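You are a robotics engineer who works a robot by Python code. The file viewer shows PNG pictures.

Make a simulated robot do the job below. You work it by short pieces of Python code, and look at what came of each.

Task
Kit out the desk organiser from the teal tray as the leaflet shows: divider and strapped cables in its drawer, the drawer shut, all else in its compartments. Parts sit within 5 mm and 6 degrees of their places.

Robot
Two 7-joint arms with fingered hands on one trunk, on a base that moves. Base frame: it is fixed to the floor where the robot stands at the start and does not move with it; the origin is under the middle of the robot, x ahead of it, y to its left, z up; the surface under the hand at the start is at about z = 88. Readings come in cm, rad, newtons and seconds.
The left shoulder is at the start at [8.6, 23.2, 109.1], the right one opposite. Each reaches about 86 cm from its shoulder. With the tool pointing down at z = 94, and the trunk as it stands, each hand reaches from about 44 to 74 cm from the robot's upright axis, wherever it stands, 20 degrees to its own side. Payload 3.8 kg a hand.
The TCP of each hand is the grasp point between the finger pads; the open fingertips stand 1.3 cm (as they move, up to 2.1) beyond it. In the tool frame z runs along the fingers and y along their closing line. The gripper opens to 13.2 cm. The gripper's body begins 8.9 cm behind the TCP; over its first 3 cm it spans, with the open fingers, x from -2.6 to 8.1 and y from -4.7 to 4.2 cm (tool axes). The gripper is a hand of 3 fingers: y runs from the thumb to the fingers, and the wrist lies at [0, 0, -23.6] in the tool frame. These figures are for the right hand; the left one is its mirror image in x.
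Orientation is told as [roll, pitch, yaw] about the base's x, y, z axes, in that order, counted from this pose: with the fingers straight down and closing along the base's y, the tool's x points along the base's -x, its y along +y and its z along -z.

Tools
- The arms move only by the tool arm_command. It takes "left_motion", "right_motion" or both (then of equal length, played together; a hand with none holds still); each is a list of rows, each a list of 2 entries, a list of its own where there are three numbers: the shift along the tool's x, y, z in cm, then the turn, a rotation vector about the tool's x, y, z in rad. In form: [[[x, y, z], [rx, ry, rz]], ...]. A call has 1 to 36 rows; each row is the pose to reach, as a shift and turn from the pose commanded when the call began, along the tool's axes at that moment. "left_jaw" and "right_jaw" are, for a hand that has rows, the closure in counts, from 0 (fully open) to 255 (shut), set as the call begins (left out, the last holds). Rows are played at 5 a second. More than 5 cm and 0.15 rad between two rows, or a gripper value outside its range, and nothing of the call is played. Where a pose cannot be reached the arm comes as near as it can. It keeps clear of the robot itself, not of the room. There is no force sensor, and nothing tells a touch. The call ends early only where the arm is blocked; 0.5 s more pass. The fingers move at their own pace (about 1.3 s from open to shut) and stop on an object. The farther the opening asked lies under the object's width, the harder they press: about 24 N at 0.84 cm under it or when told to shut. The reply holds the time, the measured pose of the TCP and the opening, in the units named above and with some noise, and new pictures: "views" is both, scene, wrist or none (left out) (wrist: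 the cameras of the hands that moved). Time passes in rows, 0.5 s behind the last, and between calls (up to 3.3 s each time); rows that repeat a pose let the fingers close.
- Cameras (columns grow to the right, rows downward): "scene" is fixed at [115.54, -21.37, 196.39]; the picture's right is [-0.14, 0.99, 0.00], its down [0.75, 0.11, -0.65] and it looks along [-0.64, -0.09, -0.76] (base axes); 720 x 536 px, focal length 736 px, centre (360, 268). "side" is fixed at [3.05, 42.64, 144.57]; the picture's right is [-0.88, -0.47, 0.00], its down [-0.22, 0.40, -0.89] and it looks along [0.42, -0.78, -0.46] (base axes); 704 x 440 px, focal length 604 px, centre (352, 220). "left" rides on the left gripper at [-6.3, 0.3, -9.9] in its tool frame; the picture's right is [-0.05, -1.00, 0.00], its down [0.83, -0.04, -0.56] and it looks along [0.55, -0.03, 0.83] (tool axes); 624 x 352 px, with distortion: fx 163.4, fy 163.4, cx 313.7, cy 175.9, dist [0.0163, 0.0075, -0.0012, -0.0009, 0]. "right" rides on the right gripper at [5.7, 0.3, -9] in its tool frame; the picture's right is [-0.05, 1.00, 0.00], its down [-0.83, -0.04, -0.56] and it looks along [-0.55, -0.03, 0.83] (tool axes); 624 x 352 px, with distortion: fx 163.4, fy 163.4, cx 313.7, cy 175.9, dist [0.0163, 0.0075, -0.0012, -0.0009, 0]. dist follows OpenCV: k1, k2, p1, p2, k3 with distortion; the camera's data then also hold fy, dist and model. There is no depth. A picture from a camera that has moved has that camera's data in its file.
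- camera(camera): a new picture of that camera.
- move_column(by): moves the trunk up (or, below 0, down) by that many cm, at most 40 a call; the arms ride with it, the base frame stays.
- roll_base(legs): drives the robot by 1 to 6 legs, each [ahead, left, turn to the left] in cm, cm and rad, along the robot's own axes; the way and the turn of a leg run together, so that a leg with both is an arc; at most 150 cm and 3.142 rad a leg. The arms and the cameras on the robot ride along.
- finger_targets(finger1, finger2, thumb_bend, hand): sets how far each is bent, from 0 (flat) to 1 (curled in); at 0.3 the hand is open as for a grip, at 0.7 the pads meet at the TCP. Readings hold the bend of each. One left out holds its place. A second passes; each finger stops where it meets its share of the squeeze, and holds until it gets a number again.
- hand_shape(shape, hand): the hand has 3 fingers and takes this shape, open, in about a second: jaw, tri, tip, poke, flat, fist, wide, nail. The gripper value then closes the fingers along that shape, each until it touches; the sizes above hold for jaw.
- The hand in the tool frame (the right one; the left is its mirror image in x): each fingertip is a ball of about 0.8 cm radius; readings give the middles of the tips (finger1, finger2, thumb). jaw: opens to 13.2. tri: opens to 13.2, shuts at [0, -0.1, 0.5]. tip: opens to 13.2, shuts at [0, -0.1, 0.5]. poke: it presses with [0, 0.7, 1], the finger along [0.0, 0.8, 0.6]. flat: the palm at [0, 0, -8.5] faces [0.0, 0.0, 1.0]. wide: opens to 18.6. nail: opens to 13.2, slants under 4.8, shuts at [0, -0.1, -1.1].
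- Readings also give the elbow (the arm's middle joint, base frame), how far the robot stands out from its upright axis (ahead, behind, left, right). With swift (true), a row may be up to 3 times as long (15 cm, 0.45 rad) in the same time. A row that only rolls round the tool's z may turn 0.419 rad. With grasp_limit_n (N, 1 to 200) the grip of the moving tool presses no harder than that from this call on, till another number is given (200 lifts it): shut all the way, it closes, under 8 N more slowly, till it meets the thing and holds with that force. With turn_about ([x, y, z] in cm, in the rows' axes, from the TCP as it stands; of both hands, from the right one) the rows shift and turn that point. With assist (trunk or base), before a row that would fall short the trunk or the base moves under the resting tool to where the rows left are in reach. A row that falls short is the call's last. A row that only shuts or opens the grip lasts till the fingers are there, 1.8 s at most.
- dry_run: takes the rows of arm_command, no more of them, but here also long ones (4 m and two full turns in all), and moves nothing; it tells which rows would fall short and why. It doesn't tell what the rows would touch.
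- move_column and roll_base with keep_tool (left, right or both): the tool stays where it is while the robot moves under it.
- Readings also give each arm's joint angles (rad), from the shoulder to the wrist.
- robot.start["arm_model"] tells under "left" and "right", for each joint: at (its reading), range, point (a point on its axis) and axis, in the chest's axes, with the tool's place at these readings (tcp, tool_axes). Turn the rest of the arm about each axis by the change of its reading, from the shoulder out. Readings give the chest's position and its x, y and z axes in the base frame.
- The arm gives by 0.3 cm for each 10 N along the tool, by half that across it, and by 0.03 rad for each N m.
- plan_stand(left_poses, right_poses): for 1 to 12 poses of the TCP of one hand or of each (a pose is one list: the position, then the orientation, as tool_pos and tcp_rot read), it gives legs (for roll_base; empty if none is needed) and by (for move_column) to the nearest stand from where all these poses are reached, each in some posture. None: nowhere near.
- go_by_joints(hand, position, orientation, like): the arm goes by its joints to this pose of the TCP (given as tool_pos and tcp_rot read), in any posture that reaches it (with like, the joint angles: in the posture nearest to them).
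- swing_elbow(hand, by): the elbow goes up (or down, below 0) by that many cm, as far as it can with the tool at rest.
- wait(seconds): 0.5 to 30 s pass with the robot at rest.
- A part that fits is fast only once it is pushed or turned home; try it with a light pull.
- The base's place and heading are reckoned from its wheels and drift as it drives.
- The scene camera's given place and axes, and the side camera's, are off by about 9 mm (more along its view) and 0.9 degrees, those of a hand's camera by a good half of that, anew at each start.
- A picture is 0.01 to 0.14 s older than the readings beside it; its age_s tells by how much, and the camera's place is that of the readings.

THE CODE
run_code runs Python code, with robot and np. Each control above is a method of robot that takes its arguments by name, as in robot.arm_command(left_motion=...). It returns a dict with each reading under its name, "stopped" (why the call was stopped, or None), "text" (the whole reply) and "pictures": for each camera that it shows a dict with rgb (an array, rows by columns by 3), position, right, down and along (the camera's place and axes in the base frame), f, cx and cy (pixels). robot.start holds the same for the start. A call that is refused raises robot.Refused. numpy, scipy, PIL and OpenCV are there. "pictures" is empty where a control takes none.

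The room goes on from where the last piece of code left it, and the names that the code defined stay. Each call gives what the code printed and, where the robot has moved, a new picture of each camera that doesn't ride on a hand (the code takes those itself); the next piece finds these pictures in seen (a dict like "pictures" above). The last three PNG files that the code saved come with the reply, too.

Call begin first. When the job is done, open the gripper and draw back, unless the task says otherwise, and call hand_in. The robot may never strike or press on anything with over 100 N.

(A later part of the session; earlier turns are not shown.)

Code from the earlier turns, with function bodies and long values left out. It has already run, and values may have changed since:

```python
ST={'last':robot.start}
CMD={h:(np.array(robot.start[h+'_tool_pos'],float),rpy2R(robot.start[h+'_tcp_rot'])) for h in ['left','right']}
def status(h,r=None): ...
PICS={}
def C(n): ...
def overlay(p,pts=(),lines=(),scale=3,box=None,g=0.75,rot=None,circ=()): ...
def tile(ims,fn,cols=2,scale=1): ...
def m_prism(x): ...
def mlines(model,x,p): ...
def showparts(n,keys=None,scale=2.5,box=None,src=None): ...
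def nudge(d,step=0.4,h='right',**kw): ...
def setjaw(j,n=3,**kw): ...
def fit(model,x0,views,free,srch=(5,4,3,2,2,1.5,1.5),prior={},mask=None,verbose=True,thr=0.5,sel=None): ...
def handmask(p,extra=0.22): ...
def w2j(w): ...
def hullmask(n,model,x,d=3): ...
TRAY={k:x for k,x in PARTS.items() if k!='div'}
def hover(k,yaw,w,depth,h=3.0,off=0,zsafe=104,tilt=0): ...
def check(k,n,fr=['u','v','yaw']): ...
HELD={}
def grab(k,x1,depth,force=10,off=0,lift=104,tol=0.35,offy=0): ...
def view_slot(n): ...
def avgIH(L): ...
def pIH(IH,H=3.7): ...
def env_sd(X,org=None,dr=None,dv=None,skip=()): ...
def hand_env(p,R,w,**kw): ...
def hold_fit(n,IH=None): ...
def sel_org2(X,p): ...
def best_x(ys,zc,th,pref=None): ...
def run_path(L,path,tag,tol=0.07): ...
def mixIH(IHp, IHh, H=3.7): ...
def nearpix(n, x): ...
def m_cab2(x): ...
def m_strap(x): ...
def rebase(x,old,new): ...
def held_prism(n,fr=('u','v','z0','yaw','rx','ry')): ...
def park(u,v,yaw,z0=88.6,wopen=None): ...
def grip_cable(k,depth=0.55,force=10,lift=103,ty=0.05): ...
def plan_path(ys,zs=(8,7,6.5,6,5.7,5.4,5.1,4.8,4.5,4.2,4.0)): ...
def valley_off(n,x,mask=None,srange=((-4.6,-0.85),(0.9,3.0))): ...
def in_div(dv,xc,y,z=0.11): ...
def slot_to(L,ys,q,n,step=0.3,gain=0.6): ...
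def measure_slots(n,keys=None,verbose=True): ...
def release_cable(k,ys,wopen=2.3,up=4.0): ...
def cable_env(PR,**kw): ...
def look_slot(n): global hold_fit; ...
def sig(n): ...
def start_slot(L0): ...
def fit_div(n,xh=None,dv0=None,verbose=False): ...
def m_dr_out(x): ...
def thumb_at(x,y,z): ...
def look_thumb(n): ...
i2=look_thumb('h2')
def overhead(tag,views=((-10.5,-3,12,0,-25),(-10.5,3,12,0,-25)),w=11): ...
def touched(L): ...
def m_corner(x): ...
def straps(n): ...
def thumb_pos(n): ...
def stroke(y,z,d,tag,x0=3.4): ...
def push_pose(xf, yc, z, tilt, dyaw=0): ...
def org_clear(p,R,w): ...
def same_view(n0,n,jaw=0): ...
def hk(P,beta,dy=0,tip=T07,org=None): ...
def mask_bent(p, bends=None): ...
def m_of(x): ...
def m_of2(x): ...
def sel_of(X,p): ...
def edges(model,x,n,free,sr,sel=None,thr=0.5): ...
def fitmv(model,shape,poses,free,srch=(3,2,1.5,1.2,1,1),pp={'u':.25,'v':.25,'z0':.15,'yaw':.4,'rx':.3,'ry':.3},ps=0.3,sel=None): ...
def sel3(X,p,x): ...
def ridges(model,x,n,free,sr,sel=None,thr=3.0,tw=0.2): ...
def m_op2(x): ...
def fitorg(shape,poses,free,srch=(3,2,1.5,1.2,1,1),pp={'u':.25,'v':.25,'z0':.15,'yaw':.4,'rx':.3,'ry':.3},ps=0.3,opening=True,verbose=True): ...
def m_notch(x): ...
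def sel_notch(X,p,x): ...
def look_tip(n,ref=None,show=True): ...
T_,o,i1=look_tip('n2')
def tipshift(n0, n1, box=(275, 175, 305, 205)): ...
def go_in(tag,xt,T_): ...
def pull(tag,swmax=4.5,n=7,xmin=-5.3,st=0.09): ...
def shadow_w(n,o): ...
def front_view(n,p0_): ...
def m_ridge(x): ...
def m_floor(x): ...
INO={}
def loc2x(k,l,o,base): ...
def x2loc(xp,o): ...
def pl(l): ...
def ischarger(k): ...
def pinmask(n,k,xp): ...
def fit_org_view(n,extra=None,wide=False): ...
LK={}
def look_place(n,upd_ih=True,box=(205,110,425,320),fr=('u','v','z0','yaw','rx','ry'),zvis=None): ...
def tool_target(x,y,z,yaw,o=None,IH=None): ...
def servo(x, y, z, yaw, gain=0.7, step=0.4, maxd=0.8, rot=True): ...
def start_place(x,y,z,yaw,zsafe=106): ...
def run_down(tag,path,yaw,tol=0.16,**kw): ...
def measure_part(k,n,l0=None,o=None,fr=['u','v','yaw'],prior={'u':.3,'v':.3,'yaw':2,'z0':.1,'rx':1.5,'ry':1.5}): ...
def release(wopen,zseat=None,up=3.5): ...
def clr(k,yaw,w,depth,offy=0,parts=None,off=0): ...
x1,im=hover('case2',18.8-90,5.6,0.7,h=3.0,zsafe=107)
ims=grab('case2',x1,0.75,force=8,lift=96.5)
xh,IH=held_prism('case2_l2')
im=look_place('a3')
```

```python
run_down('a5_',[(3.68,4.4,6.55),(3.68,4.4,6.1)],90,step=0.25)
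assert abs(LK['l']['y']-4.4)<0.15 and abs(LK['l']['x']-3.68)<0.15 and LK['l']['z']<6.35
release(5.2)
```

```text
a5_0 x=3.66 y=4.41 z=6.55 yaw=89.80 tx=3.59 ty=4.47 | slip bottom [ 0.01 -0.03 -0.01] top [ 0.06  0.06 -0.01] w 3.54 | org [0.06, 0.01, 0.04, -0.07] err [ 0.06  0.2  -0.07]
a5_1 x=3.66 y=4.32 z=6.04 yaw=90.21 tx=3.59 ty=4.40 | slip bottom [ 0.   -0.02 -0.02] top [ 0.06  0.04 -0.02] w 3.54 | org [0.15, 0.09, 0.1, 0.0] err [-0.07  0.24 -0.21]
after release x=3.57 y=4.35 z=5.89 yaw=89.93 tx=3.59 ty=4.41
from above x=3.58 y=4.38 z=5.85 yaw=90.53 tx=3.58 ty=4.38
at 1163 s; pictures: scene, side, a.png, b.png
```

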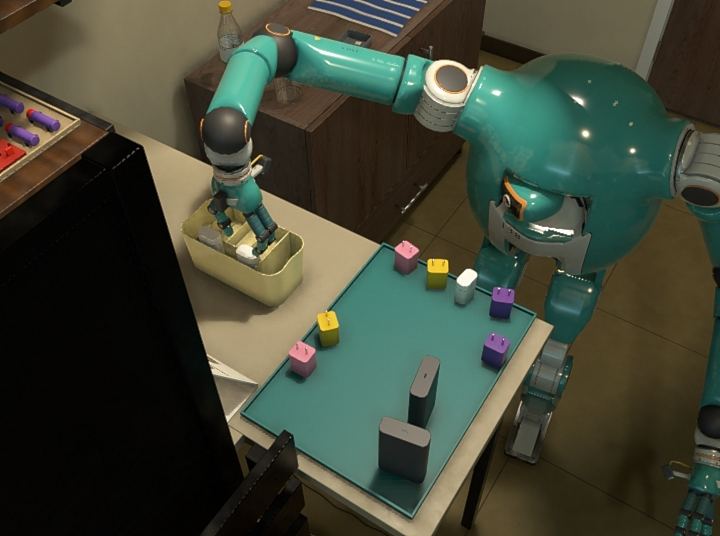

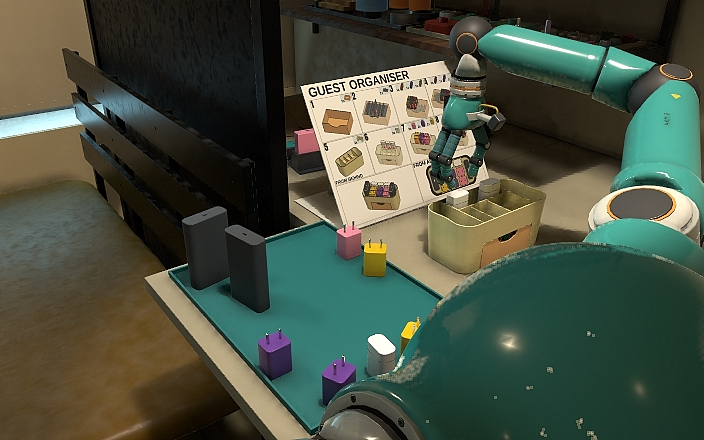

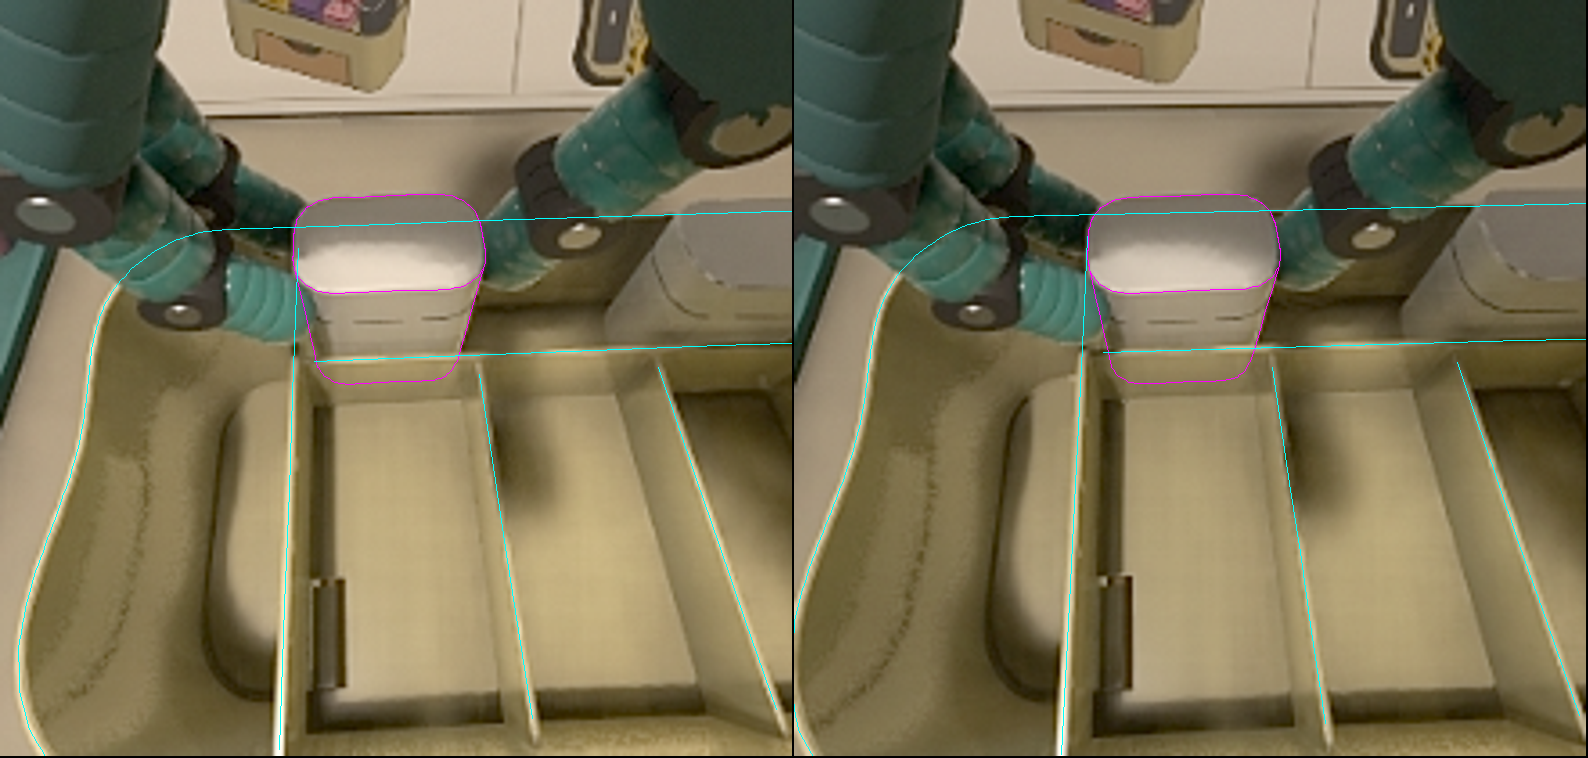

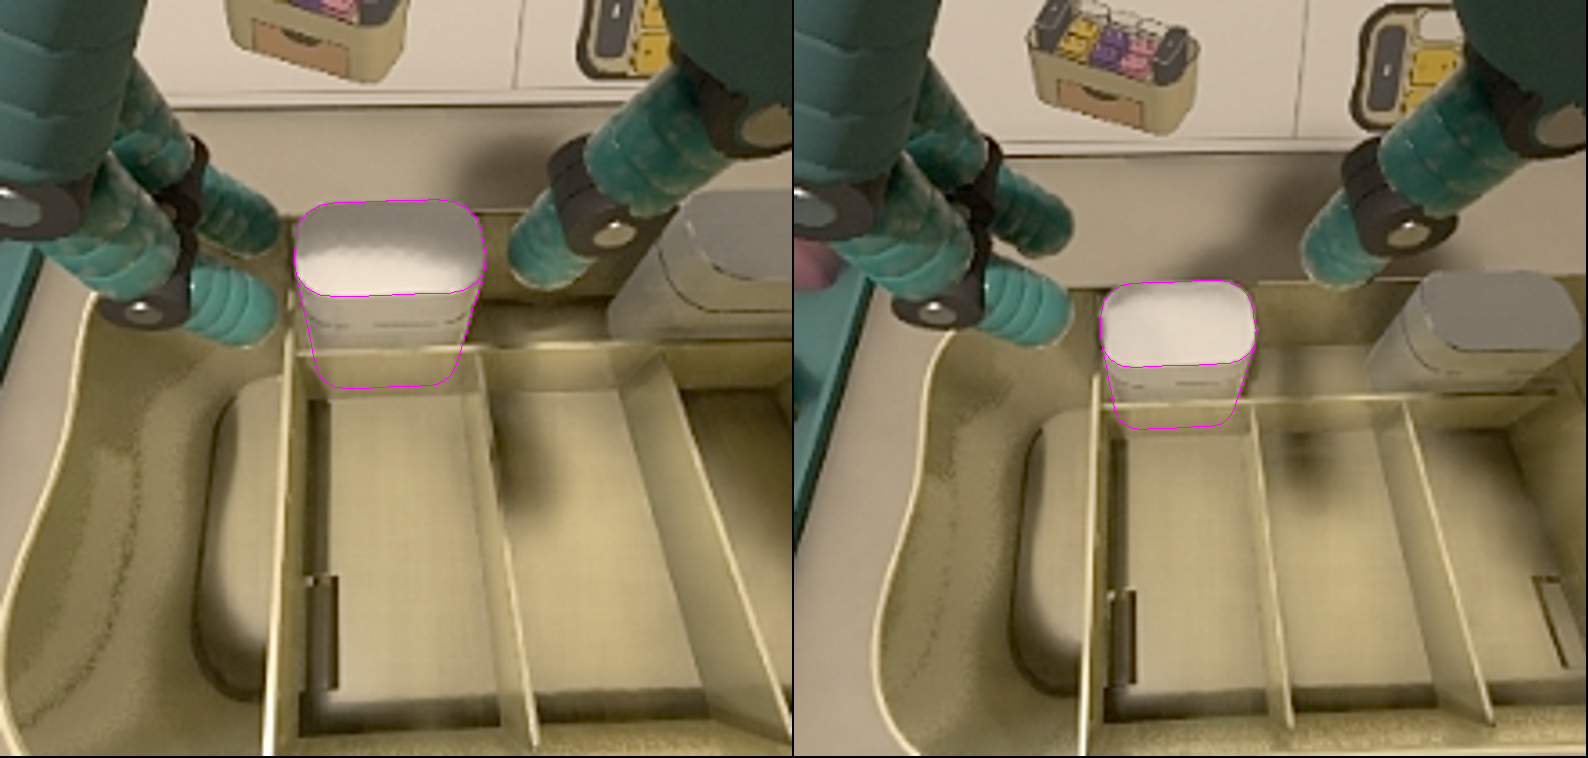

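```python
print(pl(measure_part('case3','case2_r1')[0]))
x1,im=hover('case1',-7.7,3.7,0.7,h=3.2,zsafe=105)
n='case1_h'
for k in ('yellow1','purple1'):
    PICS[n]['mask']=handmask(PICS[n])|pinmask(n,k,TRAY[k]); xk=fit(m_prism,TRAY[k],[n],['u','v','yaw'],srch=(3,2,1.5,1.2)); print(k,[round(xk[a]-TRAY[k][a],2) for a in('u','v','yaw')])
showparts(n,['yellow1','purple1','case1'],scale=3.5,box=(140,80,500,330),src=dict(TRAY,case1=x1)).save('a.png')
```

```text
x=3.73 y=-4.52 z=5.85 yaw=-91.09 tx=3.73 ty=-4.52
clearance {'yellow1': 0.19, 'purple1': 0.67, 'pink1': 6.38}
{'u': 33.18, 'v': -1.98, 'yaw': -8.3} n 189 med 0.14 sd [0.02 0.01 0.76]
case1 moved by [np.float64(-0.04), np.float64(0.07), np.float64(-0.57)] tcp in part [-0.23 -0.04  8.44]  [-0.2   0.09 -0.03] rot_err [0.003, 0.004, 0.005] w 3.69 q [2.03, 0.977, -1.248, 2.356, 1.848, -1.506, 0.456] elb [24.16, -44.8, 121.85] stopped None
{'u': 32.9, 'v': -7.99, 'yaw': 117.72} n 151 med 0.28 sd [0.02 0.02 0.97]
yellow1 [np.float64(-0.07), np.float64(0.14), np.float64(0.48)]
{'u': 33.07, 'v': 5.14, 'yaw': 109.68} n 152 med 0.2 sd [0.01 0.02 1.  ]
purple1 [np.float64(-0.04), np.float64(-0.0), np.float64(-0.14)]
at 1169 s; pictures: scene, side, a.png
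```

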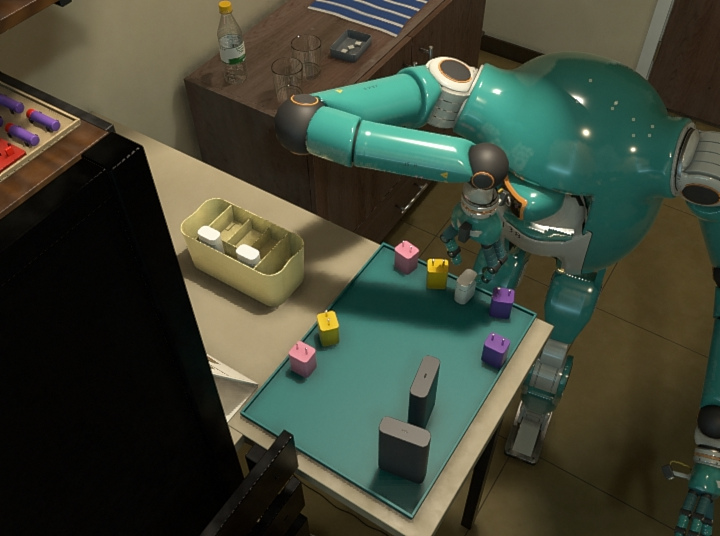

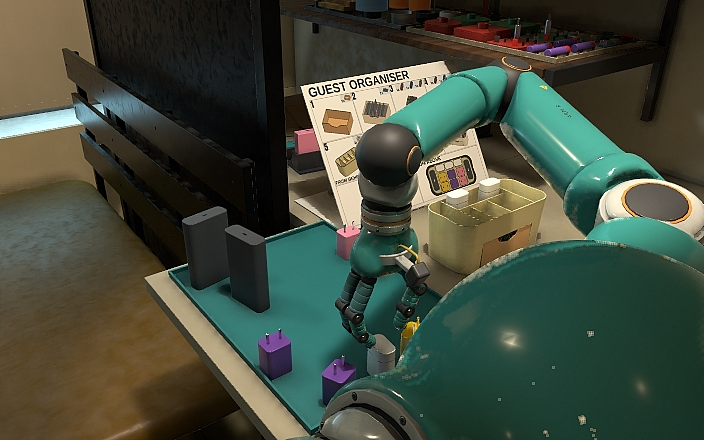

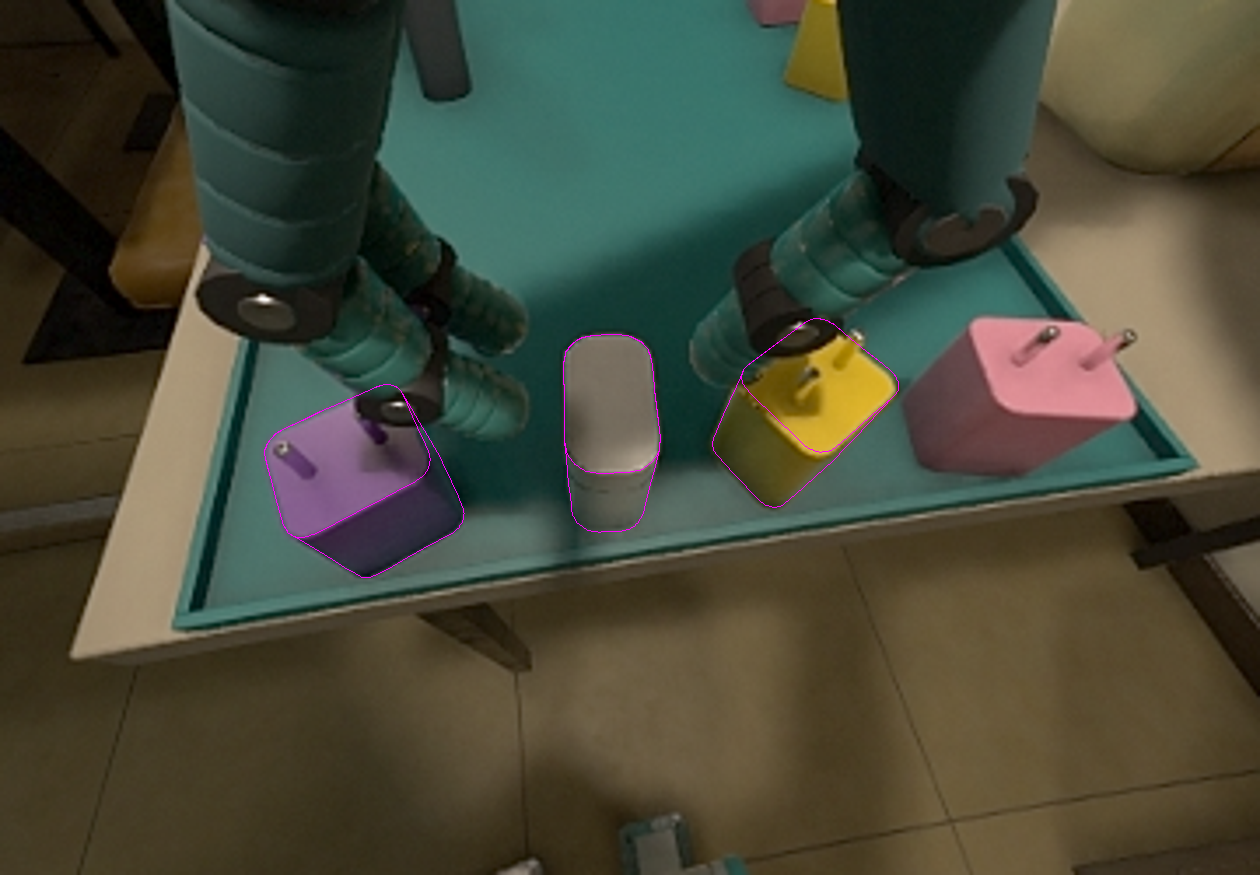

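```python
setjaw(w2j(3.4),3); x1,im=check('case1','case1_h')
ims=grab('case1',x1,0.62,force=8,lift=106,offy=0.12)
print(pIH(HELD['IH'],5.45),'|',pIH(HELD['IHg'],5.45),ST['last']['right_fingertips'])
tile(ims,'a.png')
```

```text
{'u': 33.16, 'v': -1.98, 'yaw': -8.39} n 187 med 0.11 sd [0.02 0.01 0.76]
case1 moved by [np.float64(-0.06), np.float64(0.07), np.float64(-0.66)] tcp in part [-0.22 -0.04  8.44]  [-0.2   0.08 -0.02] rot_err [0.002, 0.003, 0.005] w 3.37 q [2.03, 0.977, -1.248, 2.356, 1.85, -1.506, 0.456] elb [24.39, -44.28, 121.67] stopped None
{'u': 33.28, 'v': -1.97, 'yaw': -8.44} n 184 med 0.23 sd [0.02 0.01 0.68]
case1 moved by [0.12, 0.01, -0.05] tcp in part [-0.03  0.22  5.39] [-0.23  0.07  0.09] rot_err [0.001, 0.004, 0.006] w 3.37 q [1.972, 0.946, -1.304, 2.367, 1.742, -1.478, 0.49] elb [24.87, -44.28, 119.96] stopped None
width 2.1
{'u': 33.31, 'v': -1.88, 'z0': 100.89, 'yaw': -6.6, 'rx': -2.16, 'ry': -0.12} n 136 med 0.17 sd [0.04 0.04 0.06 1.1  0.51 0.37]
in hand [ 0.01 -0.03  5.29] moved [ 0.03  0.17 -0.11] [ 2.06 -0.06 -1.96] w 2.01
bottom [ 0.01 -0.03  5.29] top [ 0.01  0.15 -0.16] rot [-2.  -0.   1.8] | bottom [-0.02 -0.21  5.39] top [-0.02 -0.22 -0.06] rot [ 0.1  0.  -0.2] [[1.17, 1.86, 0.55], [-1.21, 1.81, 0.39], [-0.02, -1.81, 0.53]]
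at 1178 s; pictures: scene, side, a.png
```

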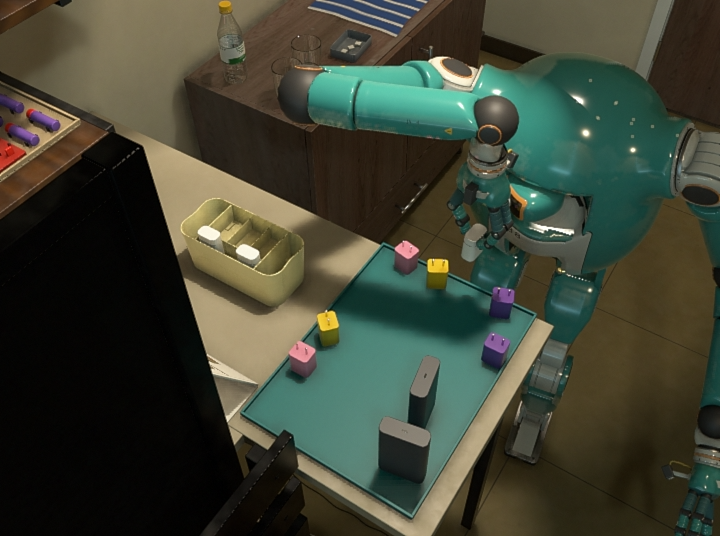

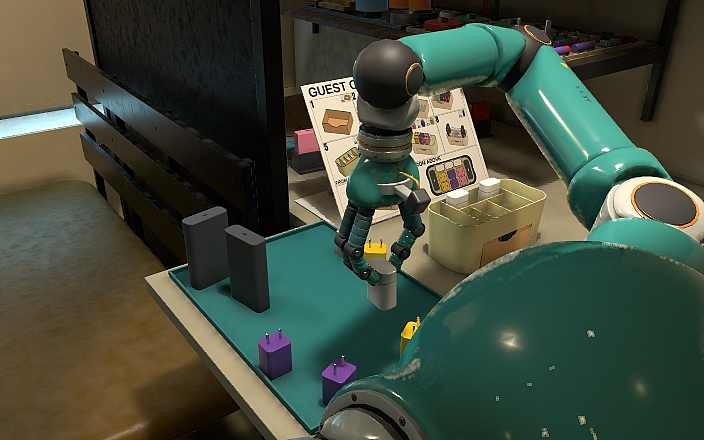

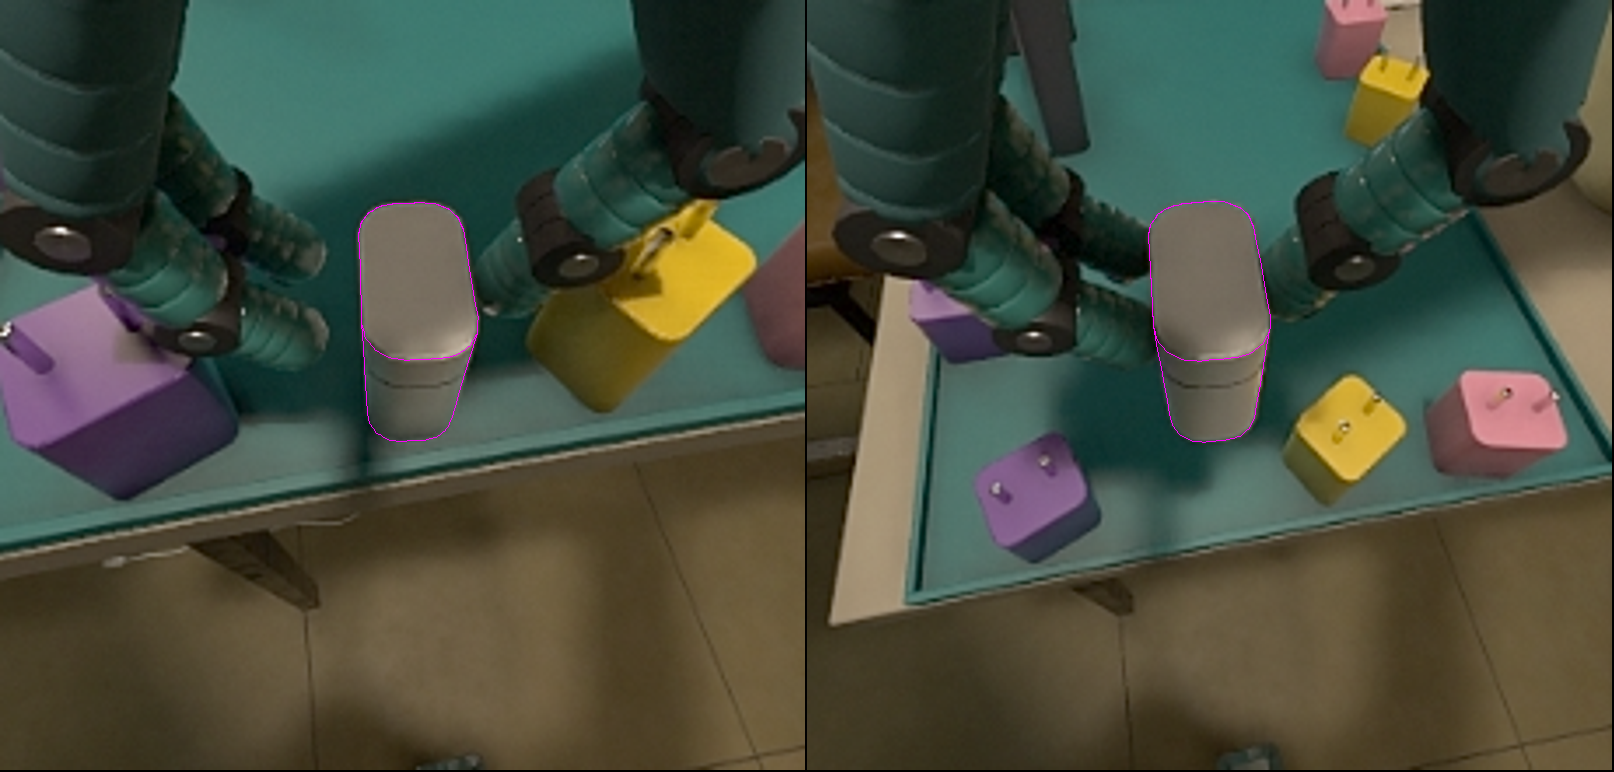

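```python
start_place(3.65,-0.04,12.4,-90,zsafe=107)
im=look_place('a6'); HELD['IH']=avgIH([HELD['IH'],LK['IH']])
def neighbours(n,keys):
    p=PICS[n]; hm=p['mask']; p['mask']=hm|hullmask(n,m_prism,LK['xh'])|pinmask(n,HELD['k'],LK['xh']); L=[]
    for k in keys:
        l,xh,_=measure_part(k,n,o=LK['o']); print('  ',k,pl(l)); L+=mlines(m_prism,xh,C(n))
    p['mask']=hm
    return overlay(C(n),lines=[(a,(0,255,255)) for a in L]+mlines(m_prism,LK['xh'],C(n)),scale=3.6,box=(205,110,425,330),g=0.65)
i1=neighbours('a6',['case2','case3'])
servo(3.65,-0.04,11.7,-90); im=look_place('a7'); i2=neighbours('a7',['case2','case3'])
tile([i1,i2],'a.png')
```

```text
a6 x=3.21 y=0.21 z=12.22 yaw=-89.80 tx=3.35 ty=0.20 | slip bottom [ 0.01 -0.07 -0.02] top [-0.03  0.04 -0.01] w 2.19 | org [0.13, -0.11, 0.11, -0.09] err [-0.1   0.13 -0.18]
   case2 x=3.56 y=4.42 z=5.85 yaw=90.74 tx=3.56 ty=4.42
Traceback (most recent call last):
  File "code197", line 9, in <module>
    i1=neighbours('a6',['case2','case3'])
  File "code197", line 6, in neighbours
    l,xh,_=measure_part(k,n,o=LK['o']); print('  ',k,pl(l)); L+=mlines(m_prism,xh,C(n))
           ~~~~~~~~~~~~^^^^^^^^^^^^^^^
  File "code188", line 18, in measure_part
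    xh=fit(m_prism,x0,[n],fr,srch=(3,2,1.5,1.2),verbose=False,prior=prior,sel=selp); p['mask']=hm
  File "code55", line 46, in fit
    J=np.vstack(Js);r=np.concatenate(rs);w0=np.concatenate(ws)
ValueError: need at least one array to concatenate
at 1184 s; pictures: scene, side
```

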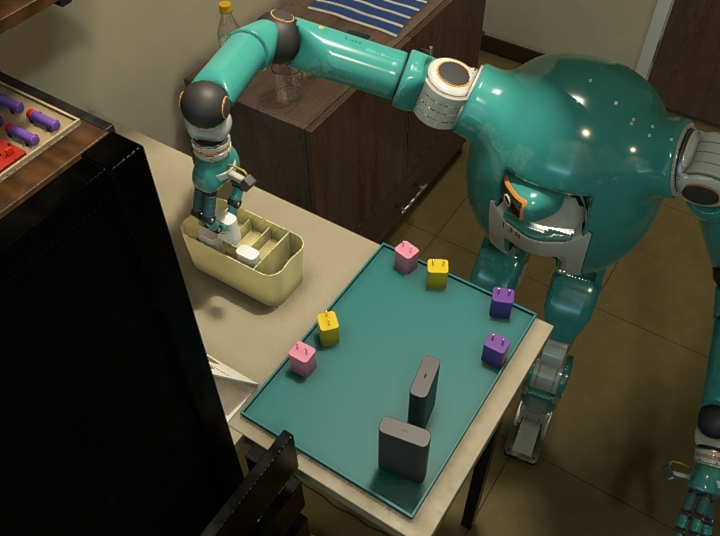

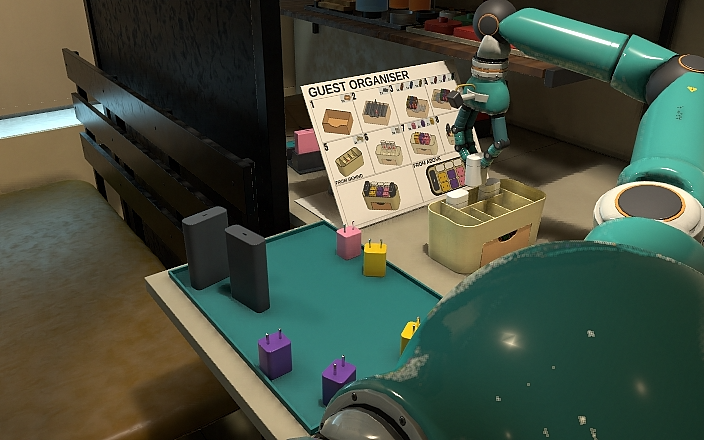

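```python
servo(3.65,-0.04,11.9,-90,gain=0.9); im=look_place('a7'); i1=neighbours('a7',['case2'])
servo(3.65,-0.04,11.55,-90); im=look_place('a8'); i2=neighbours('a8',['case2'])
tile([i1,i2],'a.png')
```

```text
a7 x=3.66 y=0.09 z=11.93 yaw=-90.52 tx=3.75 ty=0.02 | slip bottom [ 0.   -0.06 -0.02] top [-0.01  0.02 -0.01] w 2.19 | org [-0.02, -0.1, 0.01, -0.05] err [ 0.02  0.13 -0.19]
   case2 x=3.55 y=4.42 z=5.85 yaw=90.06 tx=3.55 ty=4.42
a8 x=3.60 y=-0.04 z=11.61 yaw=-90.40 tx=3.66 ty=-0.06 | slip bottom [-0.   -0.05 -0.02] top [-0.01  0.02 -0.02] w 2.19 | org [0.18, -0.06, 0.03, -0.0] err [ 0.02  0.18 -0.03]
   case2 x=3.55 y=4.41 z=5.85 yaw=90.13 tx=3.55 ty=4.41
at 1186 s; pictures: scene, side, a.png
```

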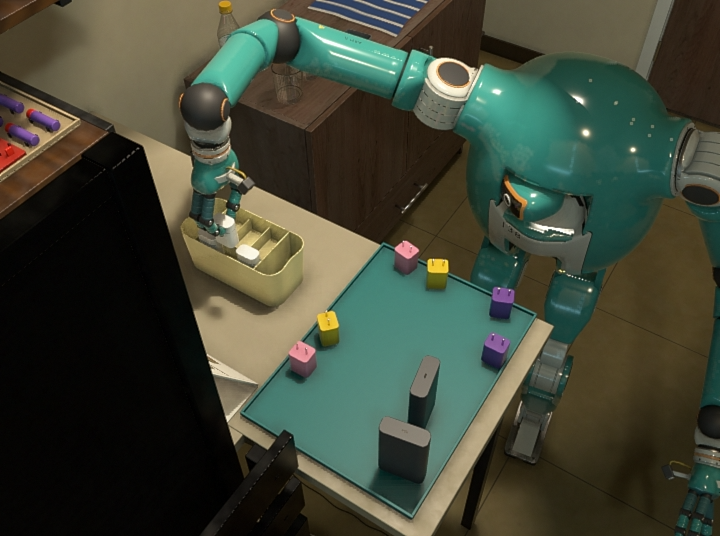

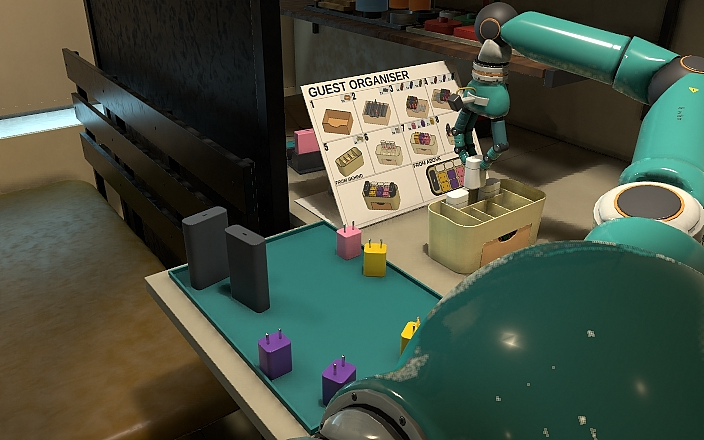

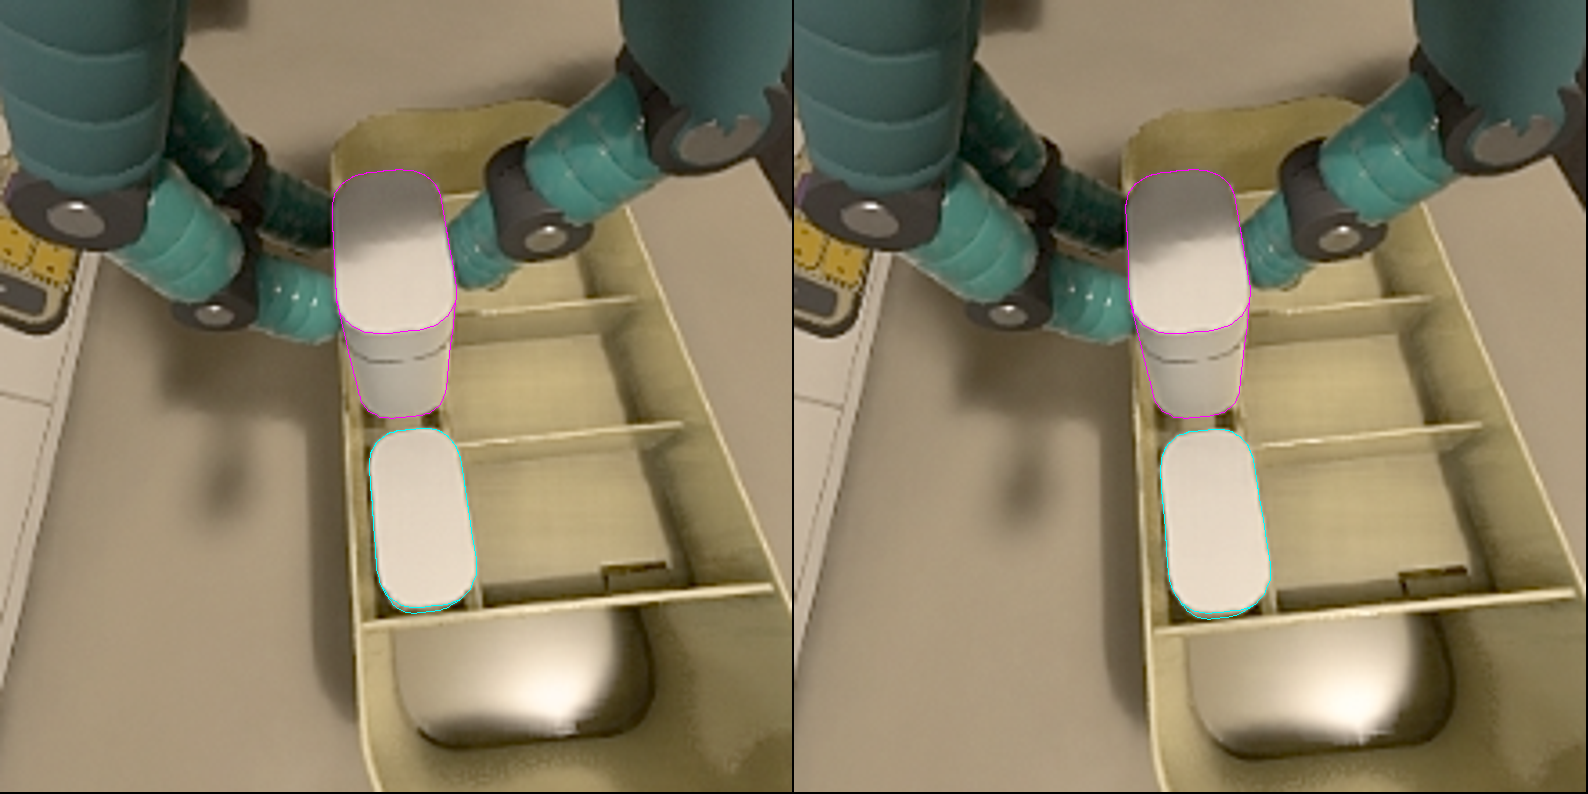

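```python
INO['case2'].update(x=3.56,y=4.41,yaw=90.2); INO['case3'].update(y=-4.46)
HELD['IH']=avgIH([HELD['IH'],LK['IH']])
run_down('a9_',[(3.65,-0.02,10.9),(3.66,-0.02,10.3),(3.72,-0.02,9.4),(3.74,-0.02,8.4),(3.68,-0.02,7.2)],-90,step=0.3,gain=0.6)
```

```text
a9_0 x=3.57 y=-0.08 z=10.90 yaw=-90.34 tx=3.61 ty=-0.06 | slip bottom [-0.03 -0.01 -0.02] top [ 0.01  0.02 -0.02] w 2.2 | org [0.05, -0.06, 0.06, 0.03] err [-0.07  0.13 -0.09]
a9_1 x=3.67 y=-0.03 z=10.26 yaw=-89.64 tx=3.68 ty=-0.01 | slip bottom [-0.03 -0.   -0.02] top [ 0.01 -0.01 -0.02] w 2.21 | org [0.08, -0.05, 0.02, -0.05] err [ 0.07  0.23 -0.1 ]
a9_2 x=3.70 y=-0.02 z=9.43 yaw=-89.61 tx=3.72 ty=0.00 | slip bottom [-0.02 -0.01 -0.03] top [ 0.01 -0.   -0.03] w 2.21 | org [-0.09, -0.12, -0.03, -0.01] err [-0.04  0.2  -0.15]
a9_3 x=3.80 y=-0.10 z=8.44 yaw=-90.45 tx=3.77 ty=-0.03 | slip bottom [-0.05  0.01 -0.02] top [ 0.   -0.03 -0.02] w 2.21 | org [0.07, -0.06, 0.06, -0.02] err [-0.04  0.16 -0.1 ]
a9_4 x=3.73 y=-0.11 z=7.25 yaw=-90.65 tx=3.68 ty=-0.03 | slip bottom [-0.06  0.02 -0.02] top [ 0.01 -0.03 -0.02] w 2.21 | org [0.13, -0.04, -0.06, -0.06] err [ 0.01  0.11 -0.15]
at 1194 s; pictures: scene, side, a.png
```

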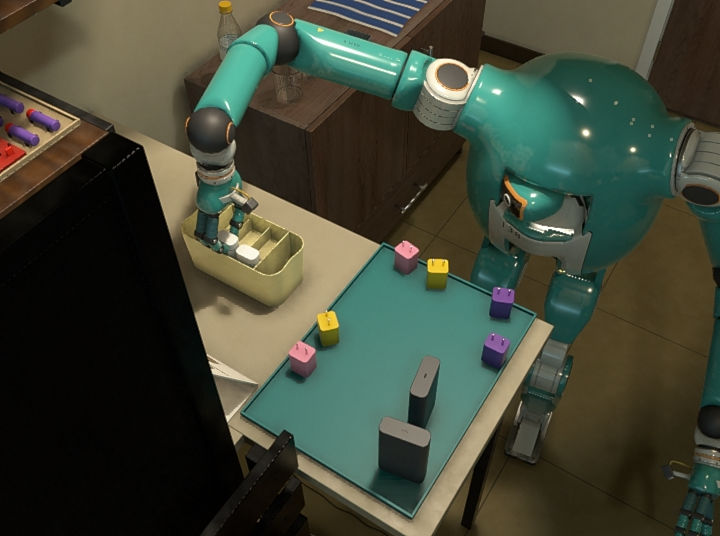

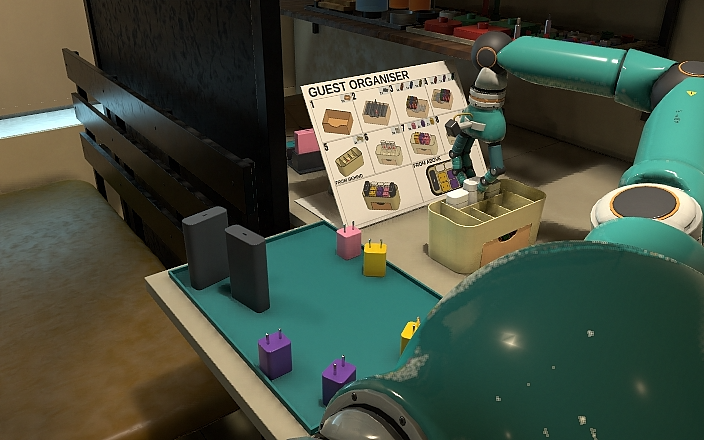

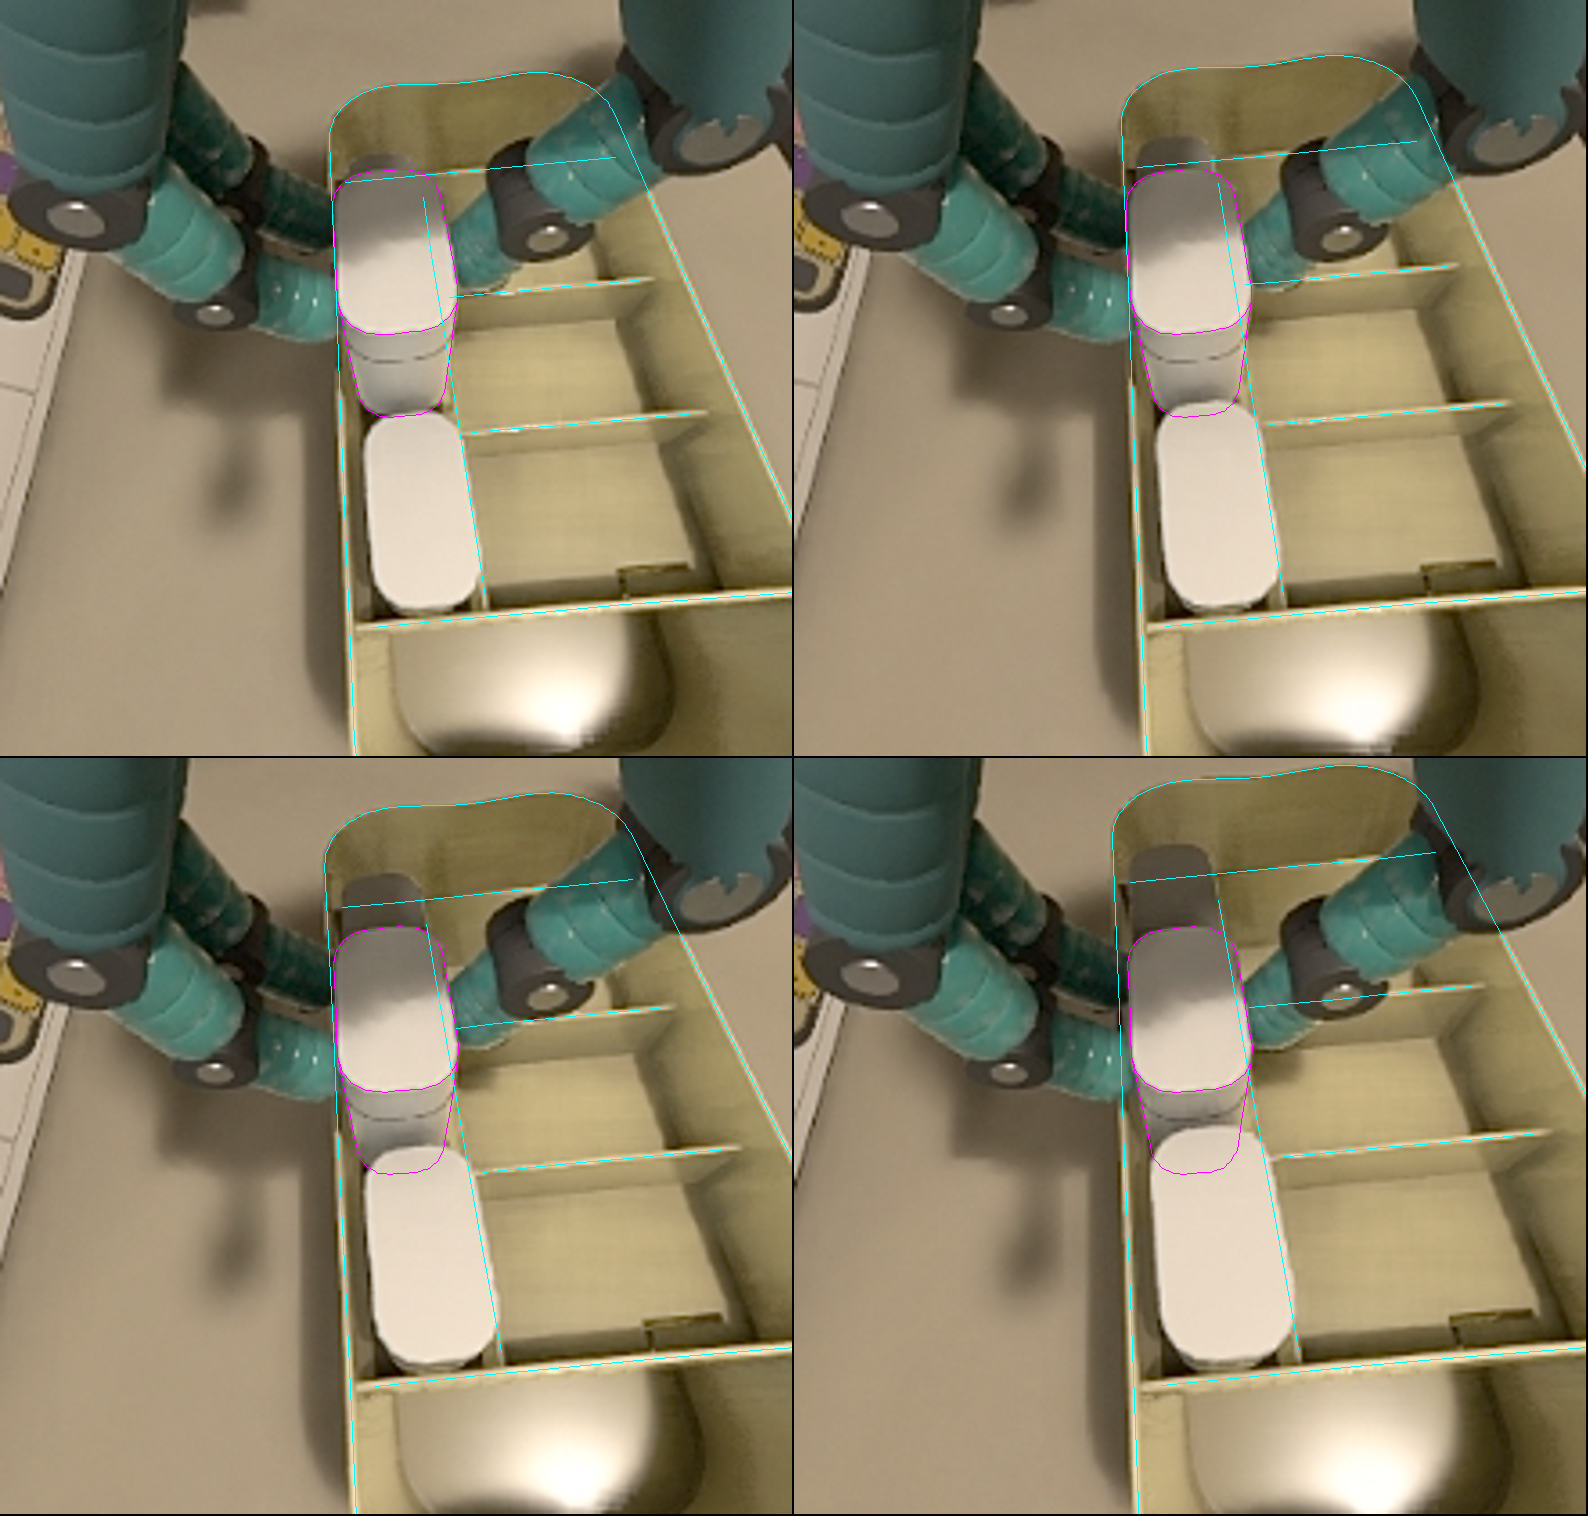

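```python
run_down('a10_',[(3.67,-0.04,6.65),(3.66,-0.04,6.28)],-90,step=0.25,gain=0.5,rot=False)
assert abs(LK['l']['y'])<0.18 and abs(LK['l']['x']-3.68)<0.15 and LK['l']['z']<6.45
release(3.5)
for k in ('case2','case3'): print(k,pl(measure_part(k,'case1_r1')[0]))
```

```text
a10_0 x=3.61 y=-0.08 z=6.70 yaw=-90.57 tx=3.59 ty=-0.01 | slip bottom [-0.05 -0.01 -0.03] top [ 0.01 -0.04 -0.03] w 2.21 | org [0.03, -0.06, 0.16, -0.07] err [-0.    0.17 -0.06]
a10_1 x=3.61 y=-0.08 z=6.28 yaw=-90.59 tx=3.60 ty=-0.01 | slip bottom [-0.06 -0.01 -0.02] top [ 0.01 -0.03 -0.02] w 2.21 | org [0.06, -0.17, -0.01, -0.1] err [-0.02  0.22 -0.21]
after release x=3.66 y=-0.14 z=5.87 yaw=-91.31 tx=3.66 ty=-0.11
from above x=3.65 y=-0.11 z=5.85 yaw=-91.05 tx=3.65 ty=-0.11
case2 x=3.55 y=4.38 z=5.85 yaw=89.99 tx=3.55 ty=4.38
case3 x=3.56 y=-4.51 z=5.85 yaw=-88.83 tx=3.56 ty=-4.51
at 1202 s; pictures: scene, side, a.png, b.png
```

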